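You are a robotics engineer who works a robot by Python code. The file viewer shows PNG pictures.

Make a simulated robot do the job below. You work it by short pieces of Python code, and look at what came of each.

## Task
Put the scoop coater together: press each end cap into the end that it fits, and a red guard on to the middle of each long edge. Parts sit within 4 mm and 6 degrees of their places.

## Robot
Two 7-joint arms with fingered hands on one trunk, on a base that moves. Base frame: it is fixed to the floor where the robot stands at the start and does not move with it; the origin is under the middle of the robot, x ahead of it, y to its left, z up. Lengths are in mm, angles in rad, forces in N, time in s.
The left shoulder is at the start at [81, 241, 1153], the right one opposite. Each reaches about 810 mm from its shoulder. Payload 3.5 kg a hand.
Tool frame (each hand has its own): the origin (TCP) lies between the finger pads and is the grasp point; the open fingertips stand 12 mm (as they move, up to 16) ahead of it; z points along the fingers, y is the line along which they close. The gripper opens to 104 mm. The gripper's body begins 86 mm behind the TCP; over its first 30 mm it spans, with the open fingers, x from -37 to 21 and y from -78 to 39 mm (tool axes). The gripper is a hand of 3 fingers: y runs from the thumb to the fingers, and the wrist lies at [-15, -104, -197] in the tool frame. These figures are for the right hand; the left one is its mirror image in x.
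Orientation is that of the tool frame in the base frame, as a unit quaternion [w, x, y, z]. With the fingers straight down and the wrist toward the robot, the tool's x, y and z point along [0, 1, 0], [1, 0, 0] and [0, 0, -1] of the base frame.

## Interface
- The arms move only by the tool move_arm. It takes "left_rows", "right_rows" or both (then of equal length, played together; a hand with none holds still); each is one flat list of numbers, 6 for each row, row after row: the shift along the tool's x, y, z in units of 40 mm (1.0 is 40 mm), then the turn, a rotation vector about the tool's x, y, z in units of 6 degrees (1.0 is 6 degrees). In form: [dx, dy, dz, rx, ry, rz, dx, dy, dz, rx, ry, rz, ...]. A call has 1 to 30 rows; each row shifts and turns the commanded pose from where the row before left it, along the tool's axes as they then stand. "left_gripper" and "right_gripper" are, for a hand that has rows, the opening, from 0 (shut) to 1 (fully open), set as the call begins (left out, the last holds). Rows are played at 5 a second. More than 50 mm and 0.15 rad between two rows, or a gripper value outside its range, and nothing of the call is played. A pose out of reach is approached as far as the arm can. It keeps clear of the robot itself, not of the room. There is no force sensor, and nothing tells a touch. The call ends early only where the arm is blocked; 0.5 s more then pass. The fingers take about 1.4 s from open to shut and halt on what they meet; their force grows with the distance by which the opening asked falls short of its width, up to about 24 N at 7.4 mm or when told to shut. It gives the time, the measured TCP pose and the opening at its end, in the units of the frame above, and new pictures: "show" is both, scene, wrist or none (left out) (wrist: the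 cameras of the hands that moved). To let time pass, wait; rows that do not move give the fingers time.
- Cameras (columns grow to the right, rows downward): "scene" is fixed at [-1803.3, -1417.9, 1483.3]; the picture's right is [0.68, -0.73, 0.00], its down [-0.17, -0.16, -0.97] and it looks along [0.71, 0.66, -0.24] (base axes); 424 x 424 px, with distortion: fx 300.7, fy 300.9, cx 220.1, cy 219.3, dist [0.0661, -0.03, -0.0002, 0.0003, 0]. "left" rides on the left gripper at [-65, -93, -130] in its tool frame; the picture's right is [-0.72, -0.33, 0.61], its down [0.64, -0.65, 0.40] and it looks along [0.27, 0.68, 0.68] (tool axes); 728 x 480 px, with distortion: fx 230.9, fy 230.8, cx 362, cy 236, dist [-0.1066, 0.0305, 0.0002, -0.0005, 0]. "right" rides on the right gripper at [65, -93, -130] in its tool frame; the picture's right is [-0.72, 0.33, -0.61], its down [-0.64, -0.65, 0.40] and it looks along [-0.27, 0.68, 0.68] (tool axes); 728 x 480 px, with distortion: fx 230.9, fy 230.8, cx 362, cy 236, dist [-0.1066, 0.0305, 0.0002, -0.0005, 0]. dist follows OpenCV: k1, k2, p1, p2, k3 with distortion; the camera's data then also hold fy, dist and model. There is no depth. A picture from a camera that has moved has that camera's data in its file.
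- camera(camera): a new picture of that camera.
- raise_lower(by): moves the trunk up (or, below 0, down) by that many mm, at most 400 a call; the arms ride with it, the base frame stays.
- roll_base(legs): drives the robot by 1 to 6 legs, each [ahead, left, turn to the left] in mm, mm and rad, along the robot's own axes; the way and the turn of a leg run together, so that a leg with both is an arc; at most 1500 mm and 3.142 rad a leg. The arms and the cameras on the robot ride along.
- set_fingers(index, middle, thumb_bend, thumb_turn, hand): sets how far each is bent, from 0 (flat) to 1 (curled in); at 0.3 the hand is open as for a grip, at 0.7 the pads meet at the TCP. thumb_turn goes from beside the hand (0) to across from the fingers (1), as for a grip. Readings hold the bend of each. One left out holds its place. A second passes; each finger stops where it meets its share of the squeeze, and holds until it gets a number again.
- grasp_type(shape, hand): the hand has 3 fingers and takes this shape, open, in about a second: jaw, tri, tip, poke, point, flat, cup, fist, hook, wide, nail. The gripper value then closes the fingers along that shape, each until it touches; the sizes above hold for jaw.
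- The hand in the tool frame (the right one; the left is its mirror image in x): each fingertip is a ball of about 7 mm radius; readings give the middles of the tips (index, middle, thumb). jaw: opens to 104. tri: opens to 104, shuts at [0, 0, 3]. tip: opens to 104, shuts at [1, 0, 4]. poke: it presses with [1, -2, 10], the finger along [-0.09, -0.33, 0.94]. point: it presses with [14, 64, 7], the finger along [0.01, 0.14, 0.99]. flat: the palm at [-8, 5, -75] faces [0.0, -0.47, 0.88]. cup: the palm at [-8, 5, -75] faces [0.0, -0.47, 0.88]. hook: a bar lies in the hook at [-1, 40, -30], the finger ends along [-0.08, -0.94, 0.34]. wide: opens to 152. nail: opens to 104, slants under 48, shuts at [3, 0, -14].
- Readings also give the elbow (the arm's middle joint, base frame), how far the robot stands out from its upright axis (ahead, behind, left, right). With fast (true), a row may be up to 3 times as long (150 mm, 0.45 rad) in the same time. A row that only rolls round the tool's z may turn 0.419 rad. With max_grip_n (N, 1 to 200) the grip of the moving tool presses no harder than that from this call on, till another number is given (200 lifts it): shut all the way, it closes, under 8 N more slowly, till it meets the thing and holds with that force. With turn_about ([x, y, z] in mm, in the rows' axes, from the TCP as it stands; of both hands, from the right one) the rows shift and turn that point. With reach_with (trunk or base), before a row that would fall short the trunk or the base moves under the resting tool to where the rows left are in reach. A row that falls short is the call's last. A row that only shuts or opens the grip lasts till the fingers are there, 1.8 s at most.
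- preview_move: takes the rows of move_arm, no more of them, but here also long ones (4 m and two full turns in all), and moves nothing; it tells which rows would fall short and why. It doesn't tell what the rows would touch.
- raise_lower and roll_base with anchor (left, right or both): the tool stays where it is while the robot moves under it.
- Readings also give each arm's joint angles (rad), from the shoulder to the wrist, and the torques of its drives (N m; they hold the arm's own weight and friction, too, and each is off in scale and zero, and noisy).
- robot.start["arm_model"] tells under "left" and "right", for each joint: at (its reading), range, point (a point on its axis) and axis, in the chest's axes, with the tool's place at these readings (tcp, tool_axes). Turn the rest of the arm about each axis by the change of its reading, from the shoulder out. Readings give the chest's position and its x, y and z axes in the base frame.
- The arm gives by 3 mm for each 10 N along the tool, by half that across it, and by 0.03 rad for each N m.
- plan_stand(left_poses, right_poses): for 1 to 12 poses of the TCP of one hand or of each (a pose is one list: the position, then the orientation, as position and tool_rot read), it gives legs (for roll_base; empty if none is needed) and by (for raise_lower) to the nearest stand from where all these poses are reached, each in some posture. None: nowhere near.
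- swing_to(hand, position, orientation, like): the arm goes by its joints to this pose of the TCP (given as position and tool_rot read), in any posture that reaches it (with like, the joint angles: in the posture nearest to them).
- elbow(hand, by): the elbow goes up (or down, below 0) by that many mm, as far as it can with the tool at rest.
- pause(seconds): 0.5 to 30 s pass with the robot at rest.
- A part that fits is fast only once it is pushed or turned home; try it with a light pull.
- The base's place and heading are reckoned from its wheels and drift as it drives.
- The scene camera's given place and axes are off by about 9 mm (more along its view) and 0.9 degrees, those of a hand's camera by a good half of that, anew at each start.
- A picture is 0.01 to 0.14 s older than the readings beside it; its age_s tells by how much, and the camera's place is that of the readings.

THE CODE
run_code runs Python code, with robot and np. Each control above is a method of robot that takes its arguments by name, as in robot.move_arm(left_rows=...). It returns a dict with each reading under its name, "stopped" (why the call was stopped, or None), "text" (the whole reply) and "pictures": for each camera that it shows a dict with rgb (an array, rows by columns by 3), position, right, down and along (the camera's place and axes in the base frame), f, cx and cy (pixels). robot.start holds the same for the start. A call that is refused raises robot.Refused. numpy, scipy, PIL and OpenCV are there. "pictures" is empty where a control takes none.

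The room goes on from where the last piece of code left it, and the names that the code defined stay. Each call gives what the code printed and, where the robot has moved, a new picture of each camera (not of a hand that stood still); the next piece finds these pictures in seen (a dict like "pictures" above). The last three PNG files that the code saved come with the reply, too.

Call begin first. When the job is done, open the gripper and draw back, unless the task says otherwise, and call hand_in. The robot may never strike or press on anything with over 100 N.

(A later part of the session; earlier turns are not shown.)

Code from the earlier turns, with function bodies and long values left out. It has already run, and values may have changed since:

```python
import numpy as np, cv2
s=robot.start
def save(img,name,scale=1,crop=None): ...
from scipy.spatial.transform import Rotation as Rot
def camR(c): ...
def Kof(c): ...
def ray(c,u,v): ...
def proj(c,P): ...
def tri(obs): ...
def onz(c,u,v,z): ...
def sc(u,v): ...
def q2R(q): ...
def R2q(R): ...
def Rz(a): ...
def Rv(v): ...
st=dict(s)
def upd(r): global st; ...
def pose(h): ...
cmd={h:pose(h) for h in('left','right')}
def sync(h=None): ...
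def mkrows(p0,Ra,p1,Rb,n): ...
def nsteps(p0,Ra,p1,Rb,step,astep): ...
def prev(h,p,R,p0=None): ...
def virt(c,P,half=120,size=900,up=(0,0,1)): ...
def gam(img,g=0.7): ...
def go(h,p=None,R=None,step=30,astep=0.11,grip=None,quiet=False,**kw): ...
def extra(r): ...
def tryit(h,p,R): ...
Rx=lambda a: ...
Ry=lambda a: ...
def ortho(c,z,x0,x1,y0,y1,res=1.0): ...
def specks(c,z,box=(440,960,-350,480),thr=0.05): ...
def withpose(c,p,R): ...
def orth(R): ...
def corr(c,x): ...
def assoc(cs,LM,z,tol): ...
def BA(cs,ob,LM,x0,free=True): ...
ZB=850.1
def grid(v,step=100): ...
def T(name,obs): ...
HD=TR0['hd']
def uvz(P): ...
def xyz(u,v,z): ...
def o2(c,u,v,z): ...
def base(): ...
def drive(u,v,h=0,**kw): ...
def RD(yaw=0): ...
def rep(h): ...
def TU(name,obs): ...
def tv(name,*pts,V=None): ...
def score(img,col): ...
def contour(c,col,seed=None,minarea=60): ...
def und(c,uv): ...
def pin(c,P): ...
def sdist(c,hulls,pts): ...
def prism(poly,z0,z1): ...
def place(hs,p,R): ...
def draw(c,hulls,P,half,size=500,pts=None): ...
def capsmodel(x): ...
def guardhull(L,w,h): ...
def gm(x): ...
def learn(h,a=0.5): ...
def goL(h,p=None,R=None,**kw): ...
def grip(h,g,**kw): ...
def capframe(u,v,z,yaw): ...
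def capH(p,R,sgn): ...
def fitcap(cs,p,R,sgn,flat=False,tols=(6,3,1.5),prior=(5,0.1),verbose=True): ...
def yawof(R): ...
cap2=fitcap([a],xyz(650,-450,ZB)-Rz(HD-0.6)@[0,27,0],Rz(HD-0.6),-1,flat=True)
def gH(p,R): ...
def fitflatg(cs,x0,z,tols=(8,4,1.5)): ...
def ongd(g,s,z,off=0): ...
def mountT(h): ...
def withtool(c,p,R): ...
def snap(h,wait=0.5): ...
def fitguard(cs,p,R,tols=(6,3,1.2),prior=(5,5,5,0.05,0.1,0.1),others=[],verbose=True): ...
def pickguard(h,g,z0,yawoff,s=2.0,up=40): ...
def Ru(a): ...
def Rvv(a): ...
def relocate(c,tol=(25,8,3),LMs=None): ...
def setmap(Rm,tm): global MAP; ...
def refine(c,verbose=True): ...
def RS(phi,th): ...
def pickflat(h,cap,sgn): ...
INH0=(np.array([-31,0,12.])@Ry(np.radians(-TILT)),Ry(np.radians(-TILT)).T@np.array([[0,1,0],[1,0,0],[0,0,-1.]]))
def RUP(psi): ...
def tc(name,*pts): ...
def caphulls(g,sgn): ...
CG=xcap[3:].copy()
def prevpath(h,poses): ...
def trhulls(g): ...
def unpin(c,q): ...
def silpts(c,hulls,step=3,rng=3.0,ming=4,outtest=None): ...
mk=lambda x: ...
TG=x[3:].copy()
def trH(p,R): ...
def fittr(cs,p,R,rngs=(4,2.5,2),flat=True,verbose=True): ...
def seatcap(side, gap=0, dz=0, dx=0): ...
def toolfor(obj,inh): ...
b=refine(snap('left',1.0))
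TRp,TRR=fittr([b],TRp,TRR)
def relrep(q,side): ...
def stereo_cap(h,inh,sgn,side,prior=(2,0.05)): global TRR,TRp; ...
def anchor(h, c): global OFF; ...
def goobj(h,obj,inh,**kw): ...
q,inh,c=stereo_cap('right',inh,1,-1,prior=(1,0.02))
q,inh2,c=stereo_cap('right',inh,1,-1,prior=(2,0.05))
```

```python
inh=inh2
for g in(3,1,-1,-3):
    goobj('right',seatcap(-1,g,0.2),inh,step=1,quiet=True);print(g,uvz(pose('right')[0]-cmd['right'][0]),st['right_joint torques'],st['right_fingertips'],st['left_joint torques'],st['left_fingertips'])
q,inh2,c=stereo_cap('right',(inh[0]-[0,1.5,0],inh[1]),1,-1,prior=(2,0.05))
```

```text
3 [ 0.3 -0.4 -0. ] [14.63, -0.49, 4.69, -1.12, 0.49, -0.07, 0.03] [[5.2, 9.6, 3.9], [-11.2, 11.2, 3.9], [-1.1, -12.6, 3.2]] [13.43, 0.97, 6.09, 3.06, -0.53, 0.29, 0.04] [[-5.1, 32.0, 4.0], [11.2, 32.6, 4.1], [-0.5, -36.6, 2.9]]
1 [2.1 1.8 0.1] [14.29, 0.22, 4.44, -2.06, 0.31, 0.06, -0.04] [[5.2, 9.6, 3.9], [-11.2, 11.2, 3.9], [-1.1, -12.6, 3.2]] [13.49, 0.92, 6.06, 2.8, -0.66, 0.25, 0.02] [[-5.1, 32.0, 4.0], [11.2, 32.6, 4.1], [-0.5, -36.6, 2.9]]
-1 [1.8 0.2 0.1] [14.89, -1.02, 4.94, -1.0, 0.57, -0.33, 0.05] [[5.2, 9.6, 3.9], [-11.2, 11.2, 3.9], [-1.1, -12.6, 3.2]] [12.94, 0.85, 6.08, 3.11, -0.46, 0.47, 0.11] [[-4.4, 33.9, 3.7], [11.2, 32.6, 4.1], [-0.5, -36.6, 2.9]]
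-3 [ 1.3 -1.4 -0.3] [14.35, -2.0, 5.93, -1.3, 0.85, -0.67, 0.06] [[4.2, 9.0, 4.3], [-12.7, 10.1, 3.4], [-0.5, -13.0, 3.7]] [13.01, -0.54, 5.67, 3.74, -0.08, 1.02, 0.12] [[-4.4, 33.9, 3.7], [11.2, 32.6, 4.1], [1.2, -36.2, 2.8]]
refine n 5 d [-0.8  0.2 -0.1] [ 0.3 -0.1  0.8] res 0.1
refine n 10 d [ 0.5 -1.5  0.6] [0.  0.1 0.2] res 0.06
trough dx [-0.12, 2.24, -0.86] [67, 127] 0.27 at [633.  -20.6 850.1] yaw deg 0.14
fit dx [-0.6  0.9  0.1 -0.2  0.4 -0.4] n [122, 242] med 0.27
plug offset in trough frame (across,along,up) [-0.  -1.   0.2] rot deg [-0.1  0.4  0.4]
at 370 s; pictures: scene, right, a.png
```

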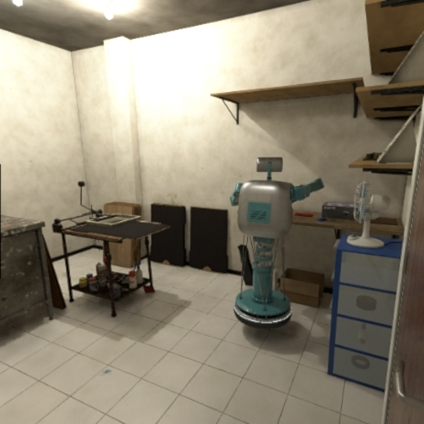

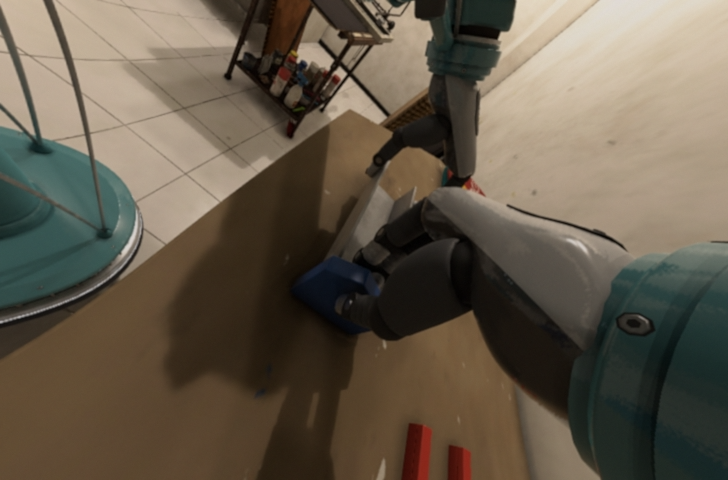

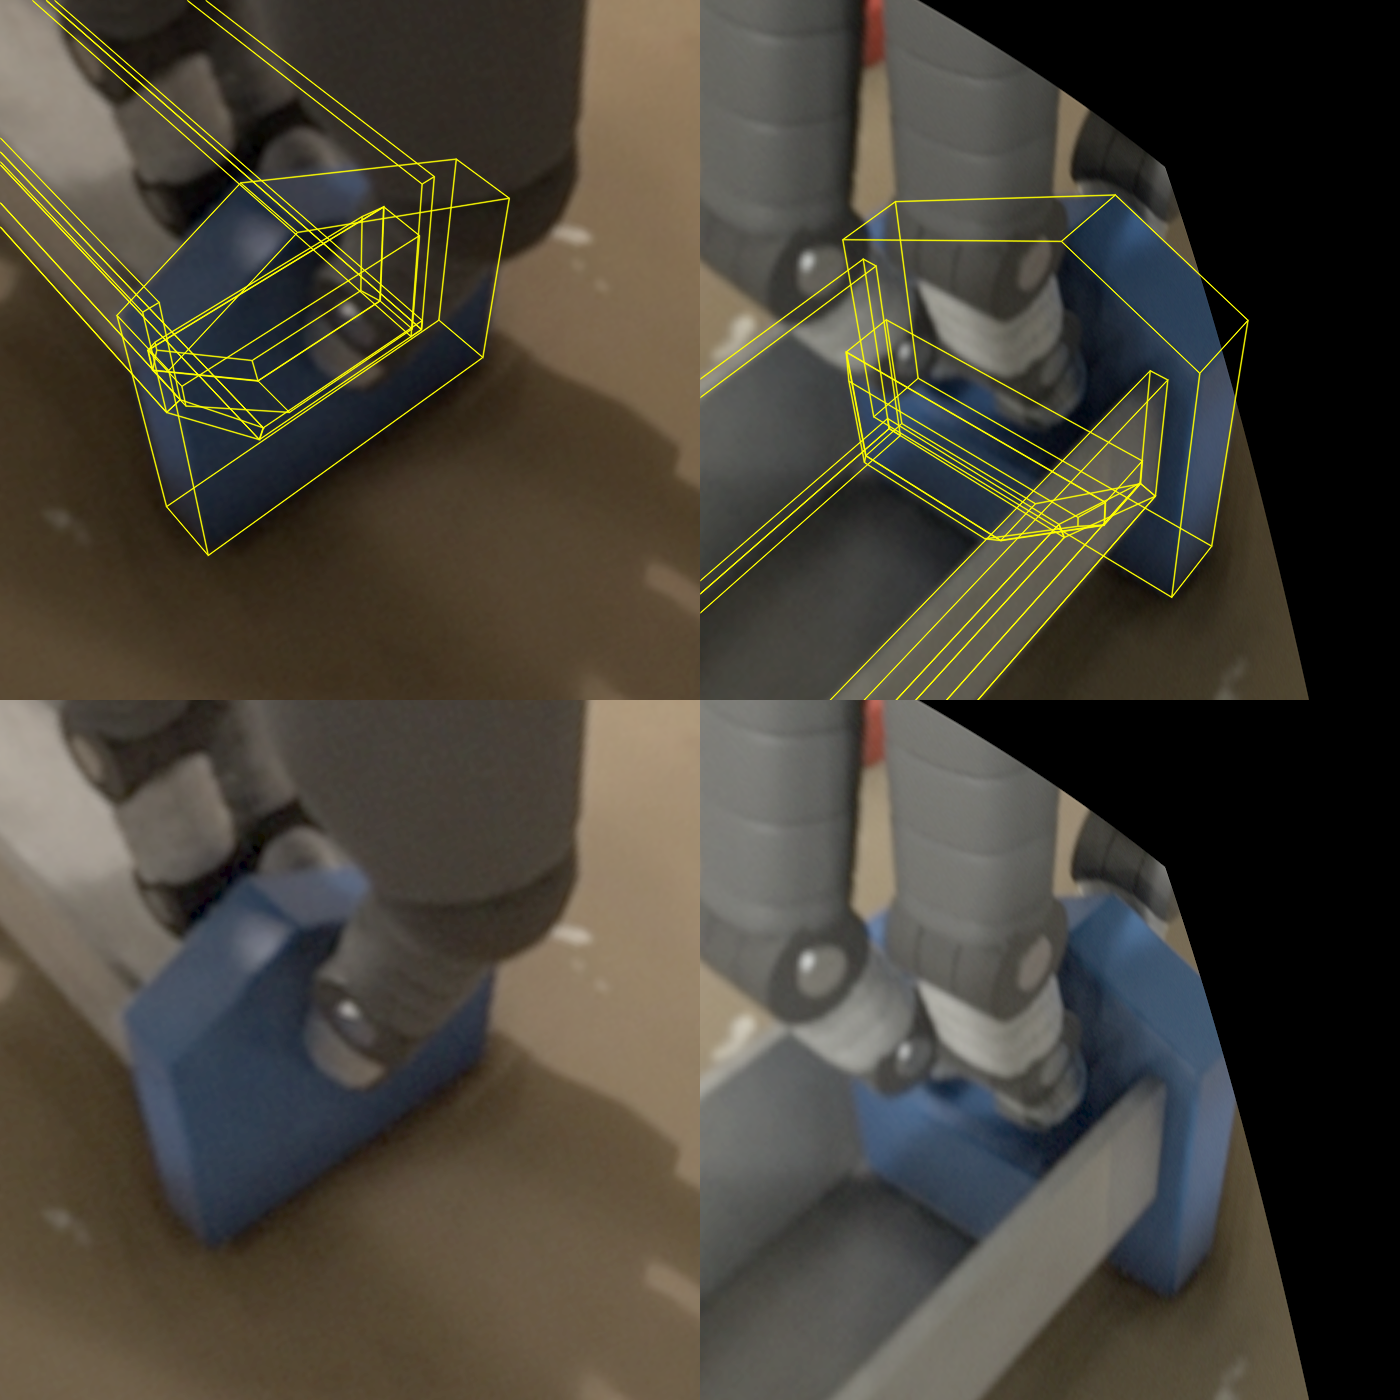

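```python
Pc0=cmd['right'][0].copy();AX=TRR[:,1].copy()
for d in(2,4,6,8):
    go('right',Pc0+AX*d,step=1,quiet=True);print(d,uvz(pose('right')[0]-cmd['right'][0]),st['right_joint torques'],st['right_fingertips'],uvz(pose('left')[0]),st['left_joint torques'],st['left_fingertips'])
TRp=TRp+AX*4
q,inh2,c=stereo_cap('right',(inh2[0]-[0,1,0],inh2[1]),1,-1,prior=(2,0.05))
```

```text
2 [ 0.3 -2.8  0.6] [14.61, -2.55, 6.07, -0.93, 0.93, -0.82, 0.06] [[4.2, 9.0, 4.3], [-12.7, 10.1, 3.4], [-0.5, -13.0, 3.7]] [635.1  39.1 888.3] [12.86, -1.35, 5.81, 4.27, 0.02, 1.16, 0.14] [[-4.4, 31.5, 3.4], [11.2, 32.6, 4.1], [1.2, -36.2, 2.8]]
4 [ 0.8 -3.3 -0. ] [14.15, -3.01, 6.75, -0.94, 1.11, -0.9, 0.06] [[4.2, 9.0, 4.3], [-10.8, 10.2, 2.4], [-0.7, -13.9, 3.2]] [634.2  39.2 886.8] [13.1, -2.21, 5.75, 4.54, 0.26, 1.48, 0.21] [[-4.4, 31.5, 3.4], [11.2, 32.6, 4.1], [1.2, -36.2, 2.8]]
6 [ 0.7 -3.2  1. ] [14.04, -3.76, 7.09, -0.57, 1.31, -1.1, 0.08] [[4.8, 8.3, 4.1], [-10.8, 9.2, 3.4], [0.0, -15.2, 2.7]] [635.9  39.3 886.8] [12.62, -3.0, 5.68, 4.61, 0.42, 1.76, 0.26] [[-5.4, 33.2, 3.4], [11.2, 32.6, 4.1], [1.2, -36.2, 2.8]]
8 [ 0.7 -3.2  0.4] [14.35, -4.71, 7.29, 0.62, 1.45, -1.15, 0.12] [[7.3, 7.6, 4.1], [-10.8, 9.2, 3.4], [0.0, -15.2, 2.7]] [636.   39.8 886.8] [12.8, -3.63, 5.89, 5.29, 0.59, 2.06, 0.34] [[-5.4, 33.2, 3.4], [12.2, 32.4, 3.7], [2.5, -35.7, 3.0]]
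refine n 5 d [-0.2 -0.3  0.1] [ 0.8 -1.   0.2] res 0.09
refine n 12 d [ 0.2 -0.7  0.2] [-0.   0.8  1.2] res 0.08
trough dx [0.4, 0.18, -0.16] [67, 132] 0.22 at [633.4 -16.4 850.1] yaw deg 0.05
fit dx [-0.8 -0.9  0.1  0.4 -0.3 -0.2] n [122, 255] med 0.22
plug offset in trough frame (across,along,up) [-0.  -1.4  0.3] rot deg [-0.2  0.1  0.2]
at 373 s; pictures: scene, right, a.png
```

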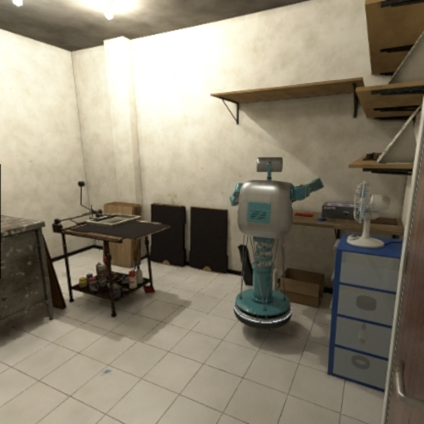

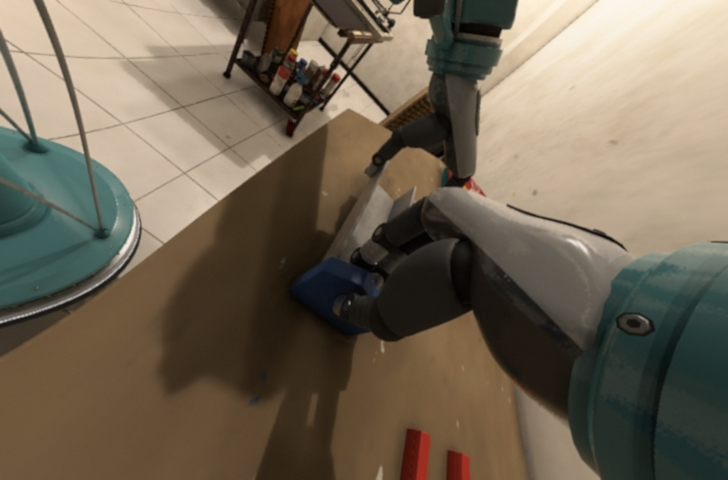

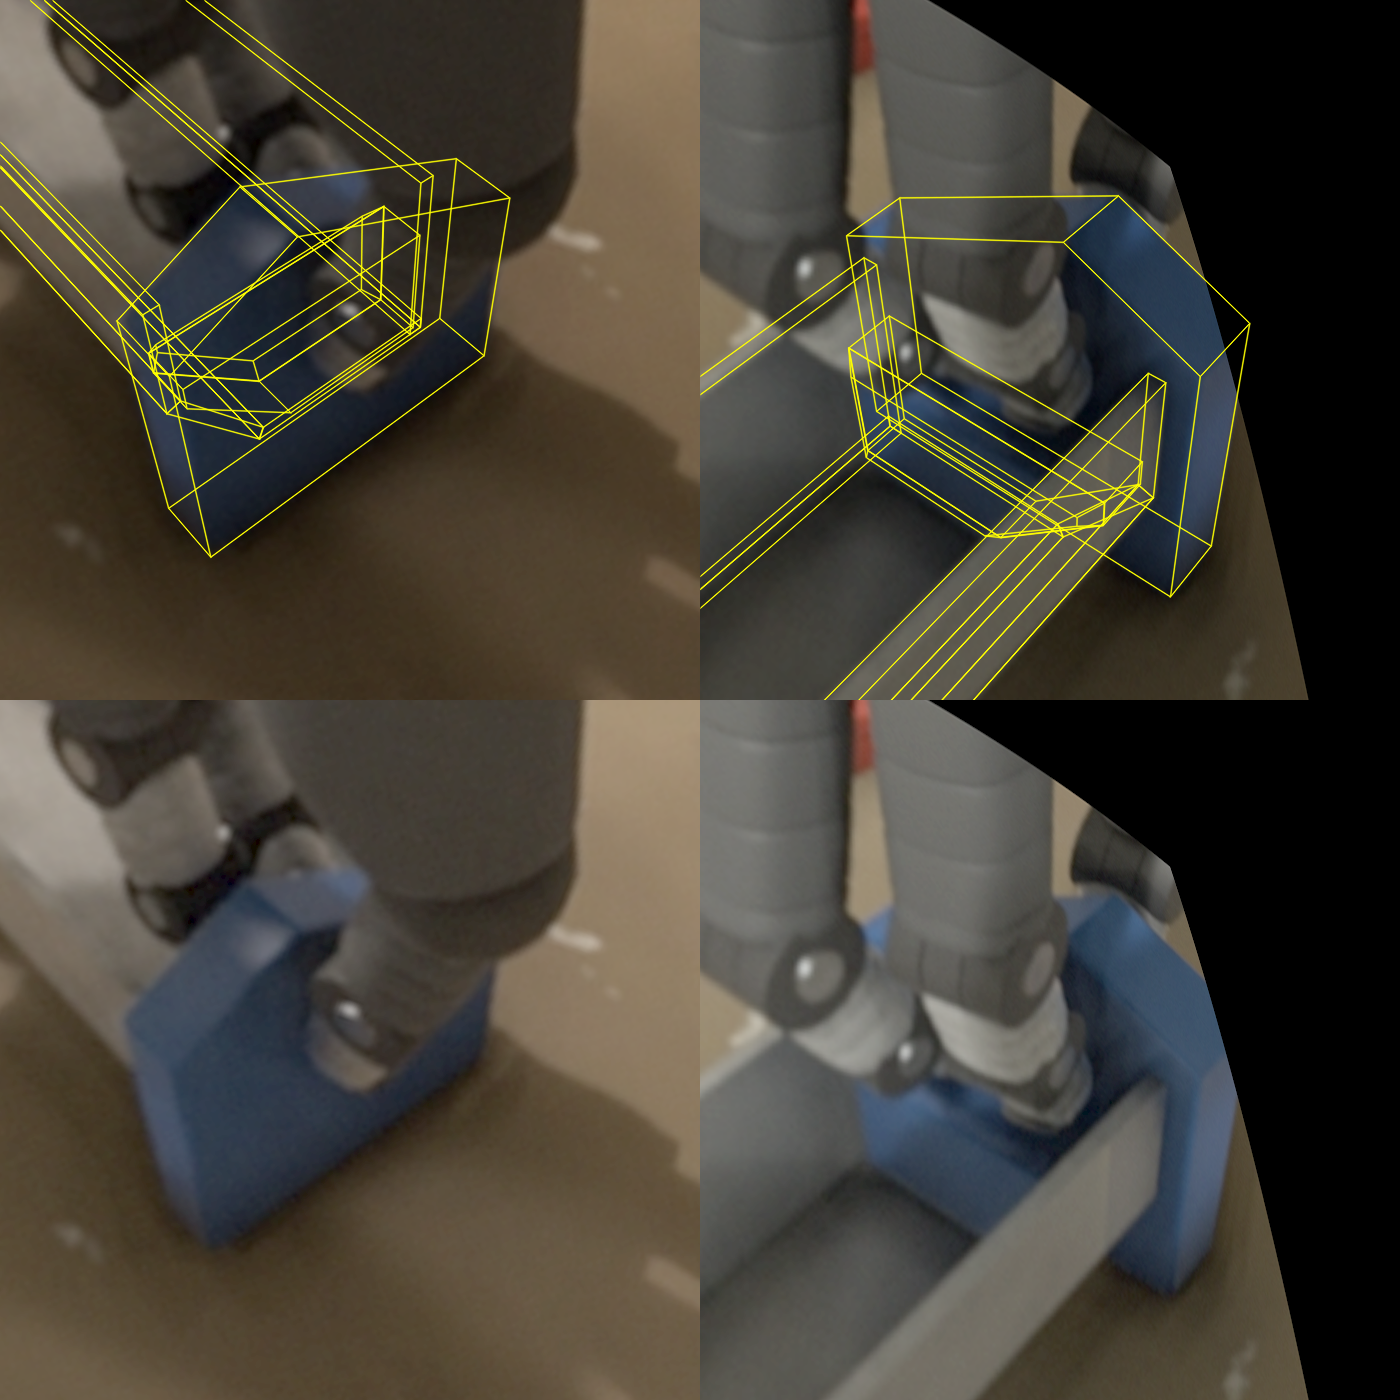

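```python
AM=s['arm_model']
def jac(h,r=None):
    r=r or st;m=AM[h];dq=np.array(r[h+'_joint angles'])-m['at'];R=np.eye(3);t=np.zeros(3);ax=[];pt=[]
    for a,p,d in zip(m['axis'],m['point'],dq):
        a=R@np.array(a);p=R@np.array(p)+t;ax.append(a);pt.append(p);Q=Rv(a/np.linalg.norm(a)*d);R=Q@R;t=Q@(t-p)+p
    tcp=R@np.array(m['tcp'])+t;Cx=np.array(r['chest axes']).T
    return Cx@np.array([np.cross(a,tcp-p) for a,p in zip(ax,pt)]).T/1000
def force(h,tau0):
    J=jac(h);w=np.array([.4,.4,.25,.35,.08,.08,.05])
    return uvz(np.linalg.lstsq(J.T/w[:,None],(np.array(st[h+'_joint torques'])-tau0)/w,rcond=None)[0])
tR0=np.array([14.7,0.2,4.6,-1.4,0.41,-0.1,0.0]);tL0=np.array([13.45,0.95,6.07,2.95,-0.6,0.27,0.03])
print('pressing: right exerts',force('right',tR0),'left',force('left',tL0))
for d in(2,-2,-5,-7,-9):
    go('right',Pc0+AX*d,step=1.5,quiet=True);print(d,uvz(pose('right')[0]-cmd['right'][0]),force('right',tR0),force('left',tL0))
TRp=TRp-AX*7
q,inh2,c=stereo_cap('right',inh,1,-1,prior=(2,0.05))
```

```text
pressing: right exerts [-0.  10.7 -1.7] left [-0.2 -9.1 -0.8]
2 [ 2.  -0.3  1.2] [-0.3  4.3  0.2] [ 0.6 -5.7 -0.6]
-2 [0.3 1.1 0.7] [-1.   1.3  0.3] [ 1.6 -2.4 -0.9]
-5 [0.8 1.2 0.9] [-1.5 -1.7  2. ] [ 2.1  1.2 -0.8]
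-7 [-0.5  0.7  0.7] [-0.8 -3.6  1.8] [ 1.4  3.  -0.7]
-9 [ 0.3  2.  -0.5] [-0.8 -4.4  1.6] [ 1.9  3.9 -0.8]
refine n 5 d [0.1 0.3 0.2] [ 0.7 -0.8 -0.6] res 0.05
refine n 9 d [ 0.8 -0.7  0.7] [-0.4  1.  -0.2] res 0.06
trough dx [-1.01, -0.87, 0.52] [64, 124] 0.29 at [632.4 -24.3 850.1] yaw deg 0.35
fit dx [-0.3  0.8  0.1 -0.5 -0.2  0.5] n [127, 242] med 0.27
plug offset in trough frame (across,along,up) [-0.  -1.3  0.5] rot deg [-0.1  0.1  0.4]
at 378 s; pictures: scene, right, left, a.png
```

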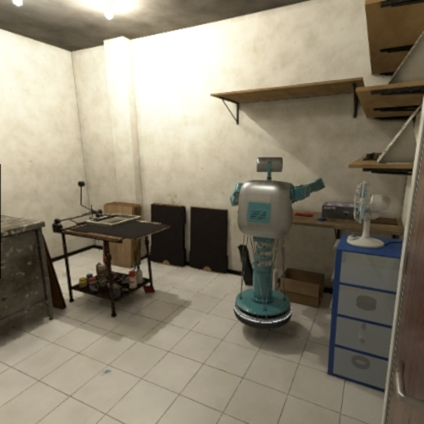

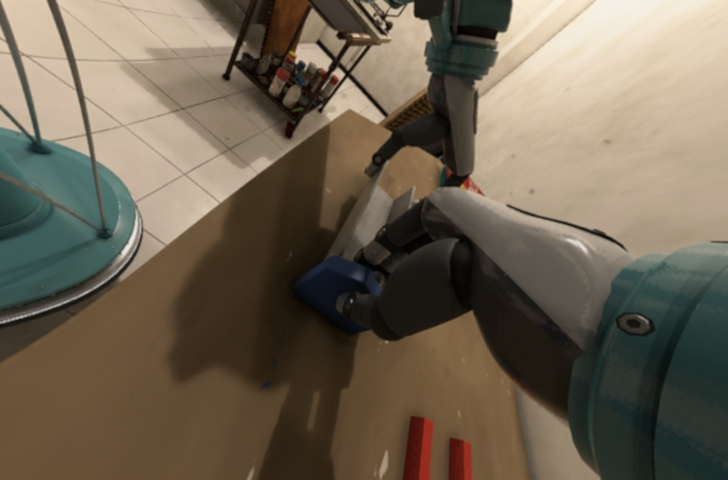

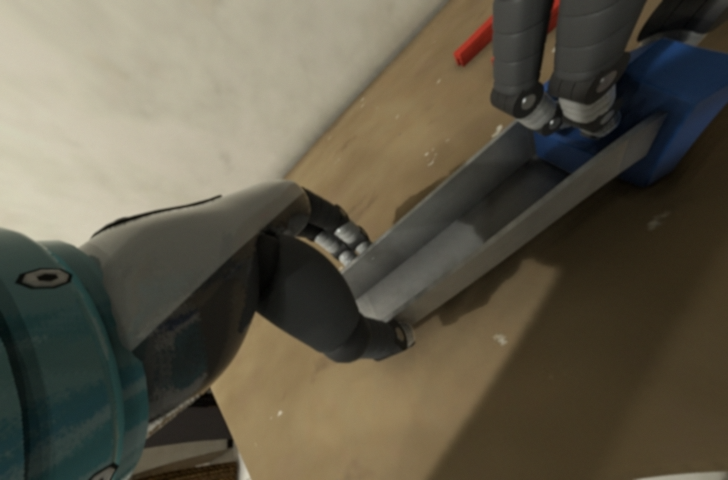

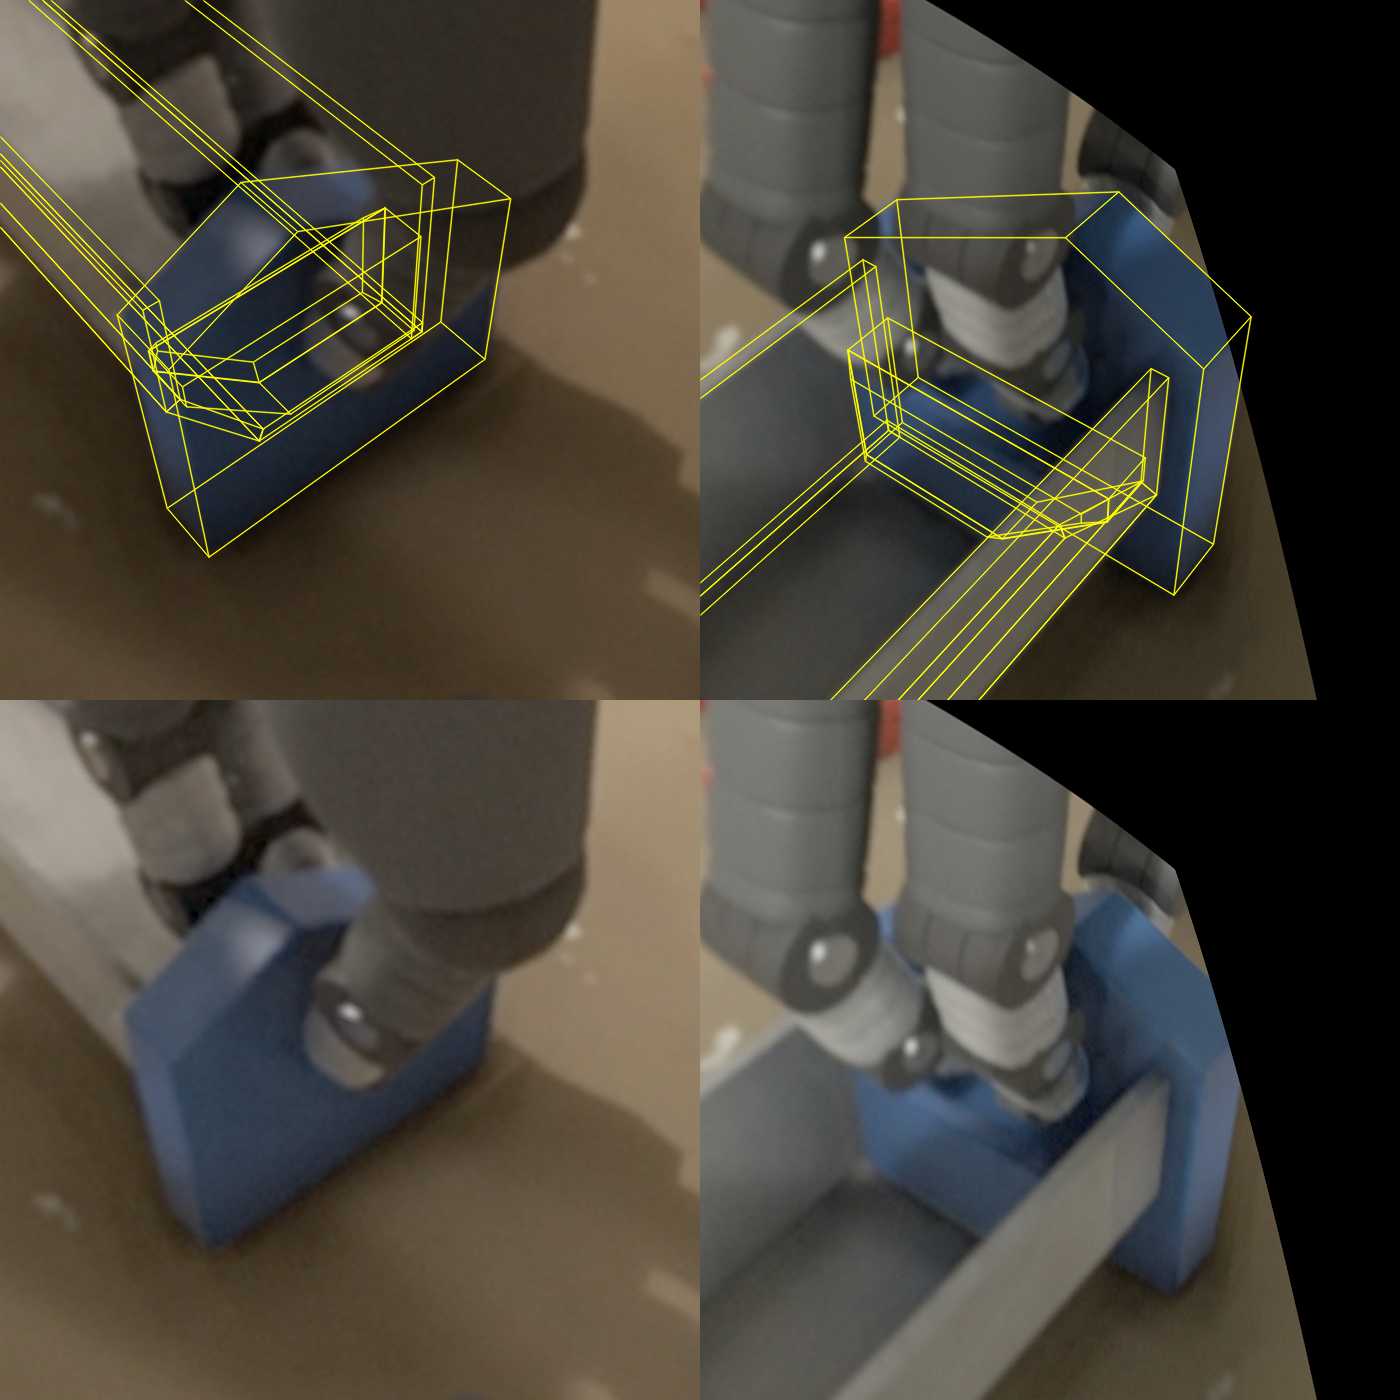

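```python
go('right',Pc0-AX*3,step=1.5)
grip('right',0.3,max_grip_n=200)
P=cmd['right'][0].copy()
go('right',P+[0,0,30],step=6);goL('right',P+[0,0,70],step=15)
grip('left',0.78)
goL('left',cmd['left'][0]+[0,0,70],step=12)
b=refine(snap('left'));TRp,TRR=fittr([b],TRp+AX*2,TRR)
q=fitcap([b],*seatcap(-1,1),1,flat=True);relrep(q,-1)
save(gam(virt(b,TRp+TRR@[0,-90,30],70,800)['rgb']),'a.png')
goL('left',xyz(640,130,1000),RD(0))
goL('right',xyz(600,-220,980),RD(-np.pi),step=25,astep=0.12)
goL('right',xyz(600,-330,970),RD(-1.7),step=25,astep=0.12)
goL('right',xyz(650,-450,940),RD(-0.62),step=25,astep=0.12,grip=0.8)
a=refine(snap('right'))
cap2=fitcap([a],cap2[0]+xyz(3,1,0),cap2[1],-1,flat=True,tols=(10,5,2));print(uvz(cap2[0]),yawof(cap2[1]))
save(draw(a,capH(*cap2,-1),cap2[0]+cap2[1]@[0,30,10],70,700),'b.png')
```

```text
right uvz [ 627.8 -128.1  897.1] err [-0.3 -0.7 -0.4] ang [ 0.1  0.2 -0. ] w 8.7 elb [ 452. -424. 1191.] q [1.9, 0.35, -2.09, 1.32, -0.63, 0.71, 2.05]
right grip 30.4 [[6.1, 21.5, 3.3], [-10.9, 23.1, 4.1], [0.4, -24.1, 2.5]] []
right uvz [ 628.2 -128.2  927.8] err [ 0.1 -0.8  0.3] ang [ 0.1  0.2 -0. ] w 30.4 elb [ 448. -426. 1209.] q [1.96, 0.36, -2.08, 1.34, -0.62, 0.74, 2.09]
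right uvz [ 630.5 -127.2  969. ] err [2.4 0.2 1.5] ang [ 0.1  0.2 -0. ] w 30.4 elb [ 445. -429. 1229.] q [2.04, 0.36, -2.06, 1.35, -0.6, 0.8, 2.13]
left grip 83.2 [[-6.3, 48.4, 3.9], [11.2, 48.0, 3.7], [0.4, -49.7, 3.1]] []
left uvz [634.9  37.9 958.2] err [ 0.1  0.6 -0.1] ang [ 0.  -0.2  0.1] w 82.9 elb [ 407.  284. 1053.] q [1.28, 0.58, -1.0, 1.93, 0.7, -1.68, 1.03]
refine n 8 d [ 0.2 -1.4 -0.4] [-1.   1.1 -0.1] res 0.06
trough dx [0.32, 0.1, 0.77] [171] 0.13 at [632.8 -22.2 850.1] yaw deg 0.79
fit dx [ 0.1 -0.3 -0.4] n [211] med 0.28
plug offset in trough frame (across,along,up) [ 0.  -1.4  0. ] rot deg [ 0.   0.  -0.2]
left uvz [640.1 128.8 999.4] err [ 0.1 -1.2 -0.6] ang [ 0.2  0.1 -0.2] w 82.9 elb [ 372.  341. 1081.] q [1.3, 0.81, -0.87, 1.94, 0.88, -1.62, 0.85]
right uvz [ 600.1 -219.8  979.4] err [ 0.1  0.2 -0.6] ang [0.  0.  0.1] w 30.4 elb [ 465. -342. 1194.] q [1.9, 0.08, -1.92, 0.74, -0.82, 1.99, 0.67]
right uvz [ 599.4 -330.3  970.5] err [-0.6 -0.3  0.5] ang [0.2 0.2 0.3] w 30.4 elb [ 433. -434. 1251.] q [2.11, 0.39, -2.1, 1.56, -1.46, 1.81, -0.42]
right uvz [ 649.3 -449.9  938.9] err [-0.7  0.1 -1.1] ang [-0.1 -0.   0.1] w 83.2 elb [ 348. -572. 1216.] q [2.15, 0.94, -2.17, 1.84, -2.08, 1.24, -1.5]
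refine n 9 d [-0.2 -0.1 -0.3] [0.7 0.  1. ] res 0.15
fit dx [ 0.1 -0.2 -0.2] n [215] med 0.26
[ 635.8 -469.1  850.1] -0.6194200163242174
at 396 s; pictures: scene, right, left, a.png, b.png
```

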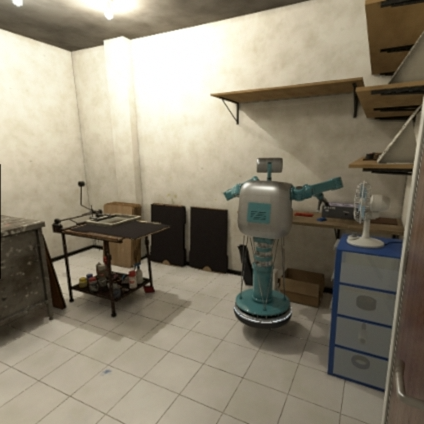

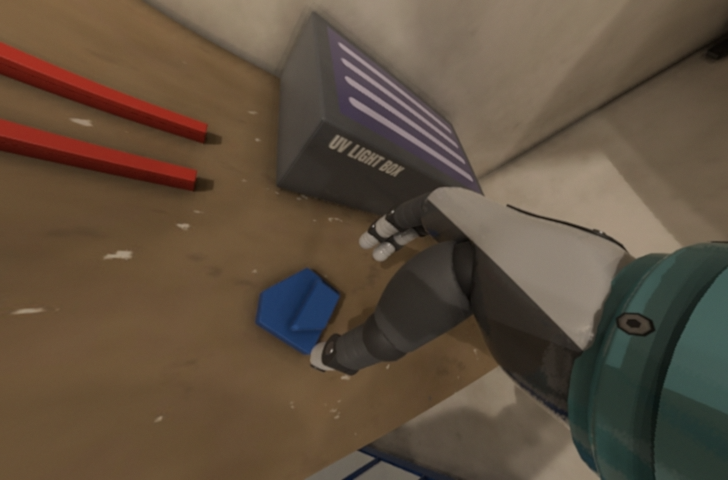

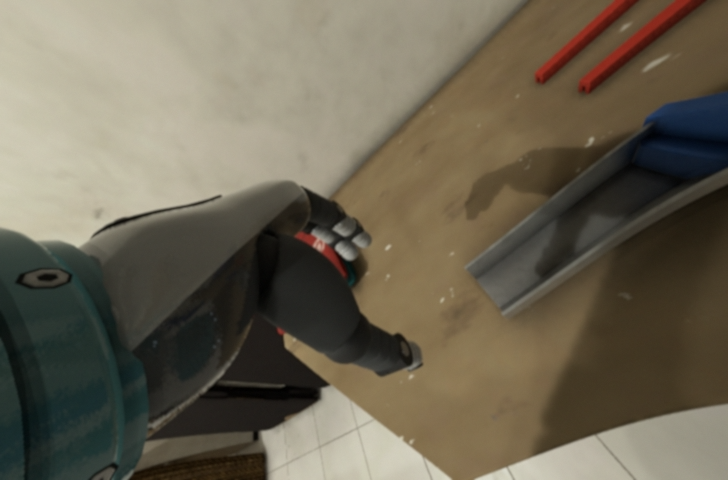

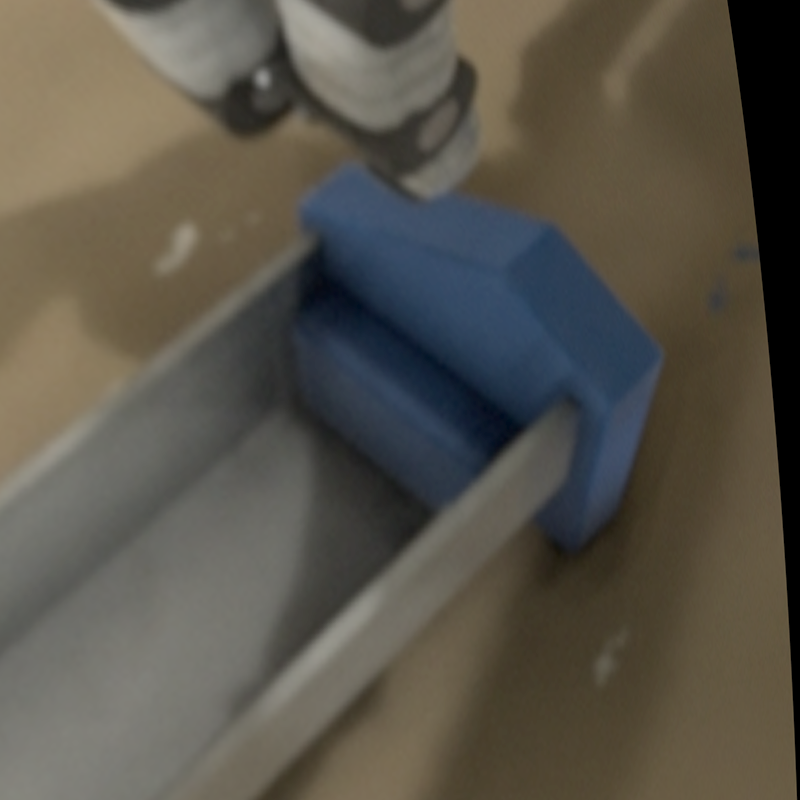

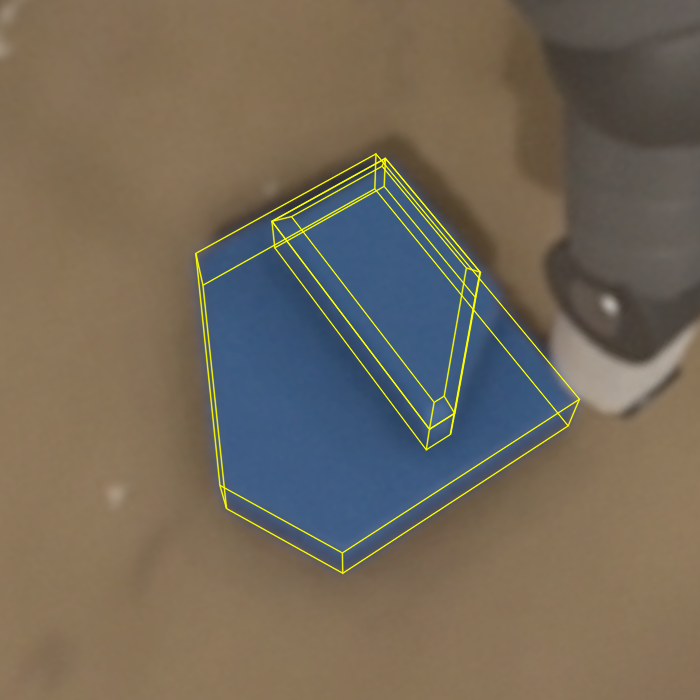

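```python
_=pickflat('right',cap2,-1)
assert st['right_grip_width']>60
goL('right',xyz(580,-240,960),RD(0)@Ry(np.radians(10)),step=20,astep=0.08)
goL('right',xyz(570,-230,950),RS(np.pi/2,45),step=20,astep=0.08)
goL('right',xyz(565,-225,930),RS(np.pi/2,83),step=20,astep=0.08)
goL('left',xyz(630,-60,985),RD(-0.9),grip=0.36)
a=snap('right');b=refine(snap('left'));print(st['right_grip_width'])
pp_,RR=fitcap([a,b],a['tp']+a['tR']@INH0[0],a['tR']@INH0[1],-1,prior=(3,0.06))
print(uvz(pp_),(Rz(-HD)@RR).round(3).tolist())
save(np.hstack([draw(c,capH(pp_,RR,-1),a['tp'],70,700) for c in(a,b)]),'a.png')
```

```text
right uvz [ 653.8 -443.5  894. ] err [ 0.1  0.4 -1.1] ang [-0.  -0.1 -0.2] w 83.2 elb [ 383. -549. 1200.] q [2.03, 0.82, -2.17, 1.75, -2.12, 1.28, -1.47]
refine n 7 d [0.7 0.8 0.3] [ 0.4 -0.5 -2. ] res 0.17
fit dx [-0.1 -0.2 -0.4] n [198] med 0.21
right uvz [ 652.9 -443.9  872.1] err [-0.7  0.1  0. ] ang [-0.2 -0.   0. ] w 83.2 elb [ 386. -541. 1190.] q [1.98, 0.81, -2.18, 1.73, -2.17, 1.25, -1.44]
right uvz [ 653.4 -443.4  867. ] err [-0.2  0.6  1.9] ang [-0.1 -0.   0. ] w 83.2 elb [ 388. -543. 1183.] q [1.96, 0.8, -2.18, 1.72, -2.18, 1.24, -1.43]
[12.57, -1.25, 4.63, -1.4, -0.53, 0.16, 0.01]
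right uvz [ 653.2 -443.5  863.5] err [-0.4  0.5  1.1] ang [-0.1 -0.   0. ] w 83.2 elb [ 387. -545. 1186.] q [1.96, 0.8, -2.18, 1.72, -2.18, 1.24, -1.42]
[12.33, -1.44, 4.58, -1.51, -0.53, 0.15, 0.02]
right grip 63.3 [[6.9, 36.8, 3.3], [-11.2, 37.5, 3.7], [-0.6, -42.5, 3.1]] []
63.4
right uvz [ 652.3 -444.7  863.1] err [-1.3 -0.7 -1. ] ang [-0.1 -0.   0. ] w 62.9 elb [ 391. -542. 1184.] q [1.96, 0.8, -2.18, 1.72, -2.18, 1.24, -1.42]
right uvz [ 653.8 -443.9  870.8] err [0.2 0.1 0.7] ang [-0.1 -0.1  0. ] w 62.8 elb [ 387. -545. 1188.] q [1.97, 0.8, -2.18, 1.73, -2.17, 1.25, -1.44]
62.8 [[6.7, 37.1, 4.2], [-11.2, 37.5, 3.7], [0.1, -43.3, 2.8]]
right uvz [ 653.1 -444.7  930.3] err [-0.5 -0.8  0.2] ang [-0.1 -0.1  0. ] w 62.8 elb [ 376. -552. 1212.] q [2.09, 0.84, -2.13, 1.77, -2.08, 1.34, -1.53]
fit dx [-2.9 -0.6 -0.5  0.4  2.3  1.6] n [152] med 0.11
in hand [-30.2  -2.7  16.9] [[0.019, 0.993, -0.12], [1.0, -0.016, 0.026], [0.024, -0.12, -0.992]]
right uvz [ 581.2 -238.8  960.6] err [1.2 1.2 0.6] ang [ 0.2  0.2 -0.1] w 62.8 elb [ 380. -541. 1221.] q [2.09, 0.8, -1.98, 2.18, -2.13, 1.07, -1.5]
right uvz [ 569.5 -229.7  950.9] err [-0.5  0.3  0.9] ang [ 0.3  0.2 -0.2] w 62.8 elb [ 315. -605. 1149.] q [1.77, 1.14, -1.88, 2.2, -2.37, 0.46, -1.34]
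right uvz [ 565.5 -225.9  931.3] err [ 0.5 -0.9  1.3] ang [ 0.1 -0.2  0. ] w 62.4 elb [ 269. -602. 1035.] q [0.86, 1.11, -1.25, 1.94, -2.44, -0.22, -1.33]
left uvz [629.3 -60.3 985.4] err [-0.7 -0.3  0.4] ang [-0.1 -0.   0.1] w 36.5 elb [ 435.  241. 1064.] q [1.37, 0.43, -0.95, 1.69, 1.14, -1.4, 0.16]
refine n 12 d [-0.3 -1.6 -0.3] [-0.6  1.1  0.2] res 0.08
62.9
fit dx [-3.4 -0.1 -0.4  1.9 -1.2  0.7] n [94, 237] med 0.12
[ 563.1 -211.7  899.6] [[1.0, -0.02, 0.006], [0.006, -0.017, -1.0], [0.02, 1.0, -0.017]]
at 418 s; pictures: scene, right, left, a.png
```

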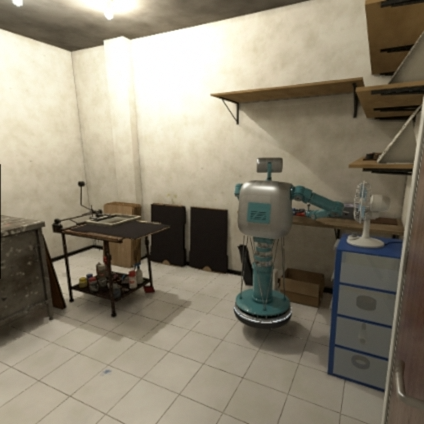

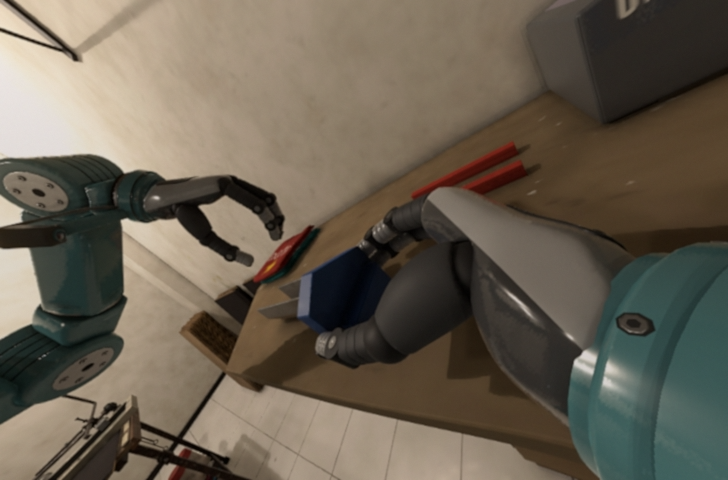

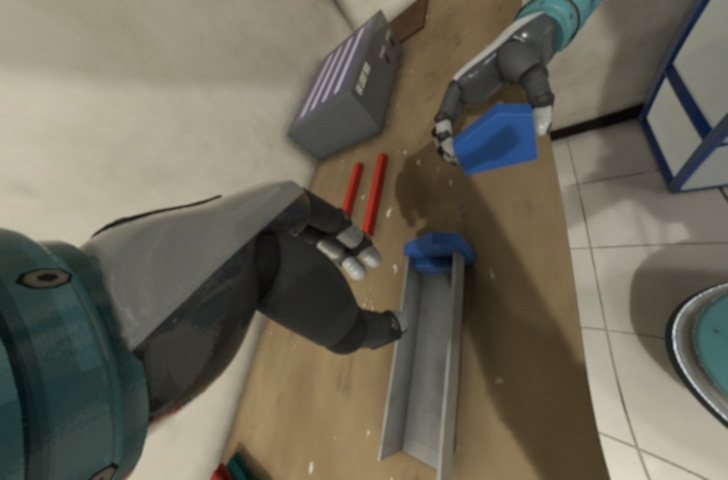

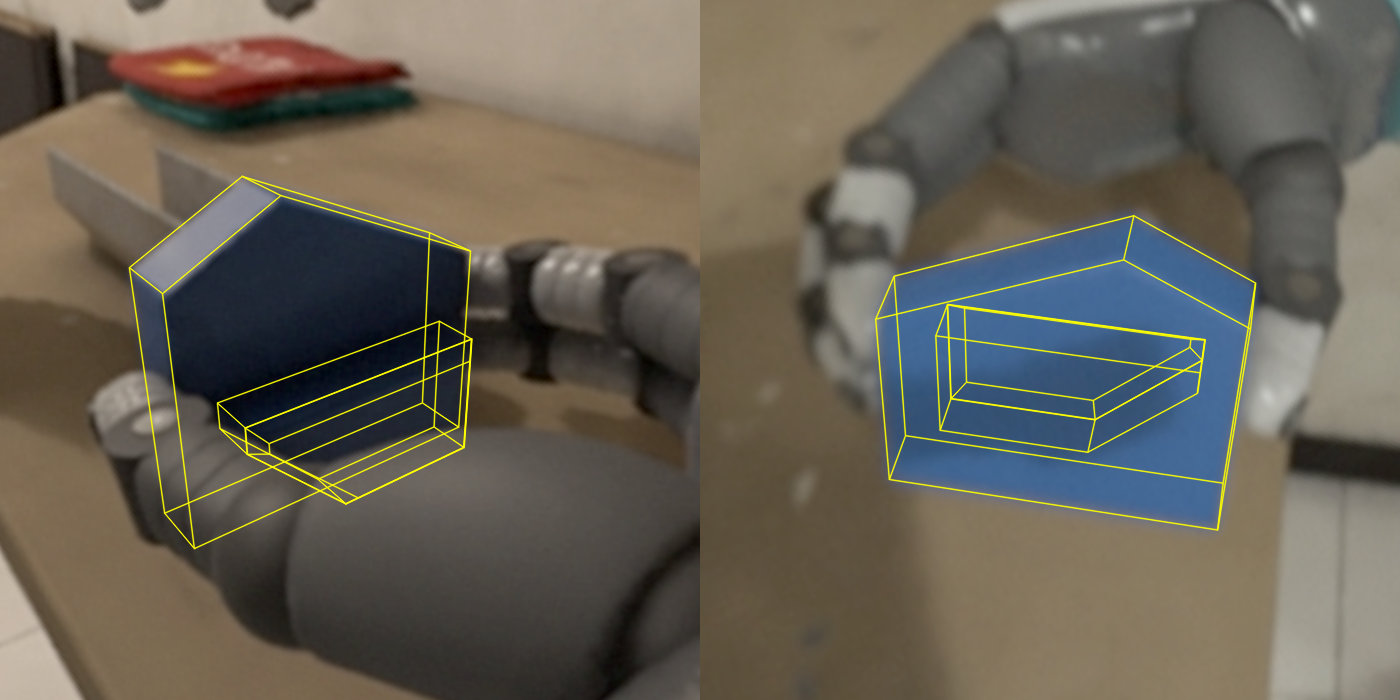

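```python
dz=pp_[2]-ZB;z0=a['tp'][2];print(dz,z0)
P=xyz(565,-225,0)
for z in(20,6,2,0,-1):
    go('right',P+[0,0,z0-dz+z],step=6 if z>5 else 2);print(st['right_joint torques'])
grip('right',0.72,max_grip_n=200);grip('right',0.88)
b2=refine(snap('left'));a=snap('right')
cap2=fitcap([a,b2],np.r_[pp_[:2],ZB],RUP(-np.pi/2),-1,flat=True);print(uvz(cap2[0]),yawof(cap2[1]))
go('right',xyz(565,-270,890),step=8)
goL('right',xyz(565,-300,960),step=15)
goL('right',xyz(600,-380,980),RS(np.pi/2,30),step=20,astep=0.09)
b2=refine(snap('left'));a=refine(snap('right'))
cap2=fitcap([a,b2],*cap2,-1,flat=True);print(uvz(cap2[0]),yawof(cap2[1]))
save(np.hstack([draw(c,capH(*cap2,-1),cap2[0]+[0,0,30],70,700) for c in(a,b2)]),'a.png')
```

```text
49.45519949350046 930.7960153916305
right uvz [ 566.9 -225.4  901.5] err [ 1.9 -0.4  0.2] ang [ 0.1 -0.1  0. ] w 62.9 elb [ 270. -593. 1024.] q [0.83, 1.07, -1.27, 1.86, -2.46, -0.29, -1.35]
[8.03, 4.94, 4.97, 2.7, 0.11, -0.82, -0.11]
right uvz [ 565.4 -224.5  887.4] err [0.4 0.5 0.1] ang [-0.  -0.1 -0.1] w 64.2 elb [ 274. -590. 1015.] q [0.81, 1.04, -1.28, 1.82, -2.47, -0.31, -1.36]
[8.23, 4.96, 4.87, 2.6, 0.09, -0.98, -0.13]
right uvz [ 565.8 -224.7  883.7] err [0.8 0.3 0.4] ang [-0.  -0.1 -0.1] w 64.2 elb [ 273. -591. 1014.] q [0.81, 1.04, -1.29, 1.8, -2.48, -0.32, -1.36]
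[9.01, 4.86, 4.67, 2.45, 0.07, -0.97, -0.06]
right uvz [ 566.6 -225.2  881.8] err [ 1.6 -0.2  0.5] ang [ 0.1  0.  -0.1] w 64.2 elb [ 275. -589. 1016.] q [0.81, 1.03, -1.29, 1.8, -2.48, -0.32, -1.36]
[8.65, 4.99, 4.25, 2.51, 0.02, -0.73, -0.11]
right uvz [ 566.7 -225.1  881.6] err [ 1.7 -0.1  1.3] ang [ 0.1  0.  -0.1] w 64.1 elb [ 275. -589. 1016.] q [0.81, 1.03, -1.29, 1.8, -2.48, -0.32, -1.36]
[7.92, 5.12, 3.7, 1.85, -0.11, -0.56, -0.19]
right grip 75.7 [[5.4, 43.6, 3.6], [-11.5, 43.2, 3.9], [0.6, -47.3, 3.5]] []
right grip 92.3 [[5.8, 52.6, 4.0], [-10.9, 51.7, 4.0], [0.9, -54.8, 2.4]] []
refine n 14 d [-0.2 -1.5 -0.4] [-0.9  0.9 -0.4] res 0.05
fit dx [ 0.2 -0.   0.4] n [47, 199] med 0.21
[ 563.3 -211.8  850.1] 0.004408084999541373
right uvz [ 565.8 -268.3  890.2] err [0.8 1.7 0.2] ang [-0.2 -0.2 -0.1] w 92.0 elb [ 264. -605. 1042.] q [0.88, 1.14, -1.38, 1.77, -2.54, -0.44, -1.23]
right uvz [ 565.7 -300.4  960.7] err [ 0.7 -0.4  0.7] ang [-0.  -0.1 -0.1] w 92.0 elb [ 246. -629. 1094.] q [1.06, 1.31, -1.42, 1.91, -2.63, -0.41, -1.0]
STOPPED/SHORT []
Traceback (most recent call last):
  File "code66", line 11, in <module>
    goL('right',xyz(600,-380,980),RS(np.pi/2,30),step=20,astep=0.09)
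    ~~~^^^^^^^^^^^^^^^^^^^^^^^^^^^^^^^^^^^^^^^^^^^^^^^^^^^^^^^^^^^^^
  File "code22", line 6, in goL
    r=go(h,p,R,**kw);learn(h,0.4);return r
  File "code6", line 10, in go
    print('STOPPED/SHORT',extra(r));sync(h);raise RuntimeError('short')
                                            ^^^^^^^^^^^^^^^^^^^^^^^^^^^
RuntimeError: short
at 430 s; pictures: scene, right
```

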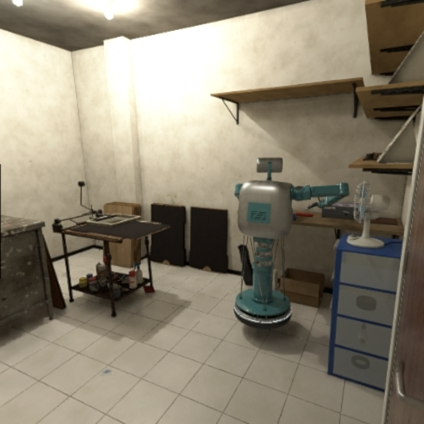

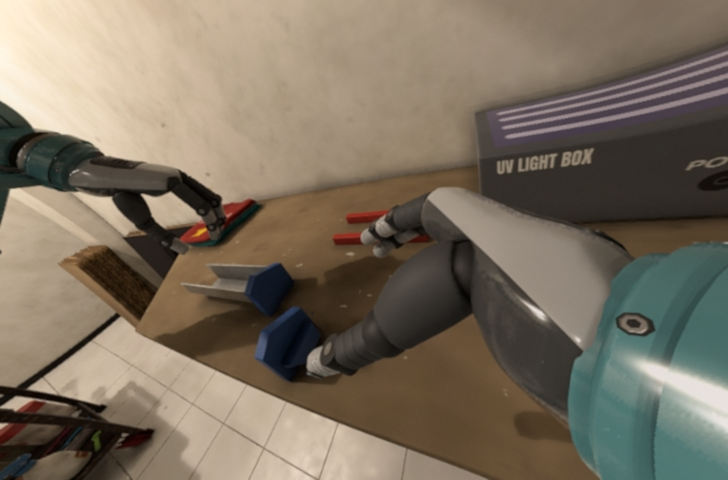

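```python
print([l for l in st['text'].split('\n') if 'reach' in l]);rep('right')
print(np.degrees(Rot.from_matrix(RD(0).T@pose('right')[1]).as_rotvec()))
prevpath('right',[(xyz(590,-270,975),RS(np.pi/2,55)),(xyz(600,-290,975),RS(np.pi/2,30)),(xyz(640,-380,980),RD(0))]);
```

```text
['right hand out of reach, approached as far as the arm can: row 5 (row 5: joint 3, 5 at its end (1 is at the shoulder); short by 4.0 mm and 0.035 rad)']
right uvz [ 580.1 -332.8  967.3] err [0. 0. 0.] ang [0. 0. 0.] w 92.0 elb [ 255. -629. 1180.] q [2.26, 1.3, -2.54, 1.96, -2.88, -0.24, -0.75]
[-0.3 60.8  0.1]
5 every row is in reach
right fingertips at the last pose, as now bent (base frame): [[771.0, -162.0, 977.0], [775.0, -179.0, 977.0], [671.0, -198.0, 978.0]]
at 430 s; pictures: scene
```

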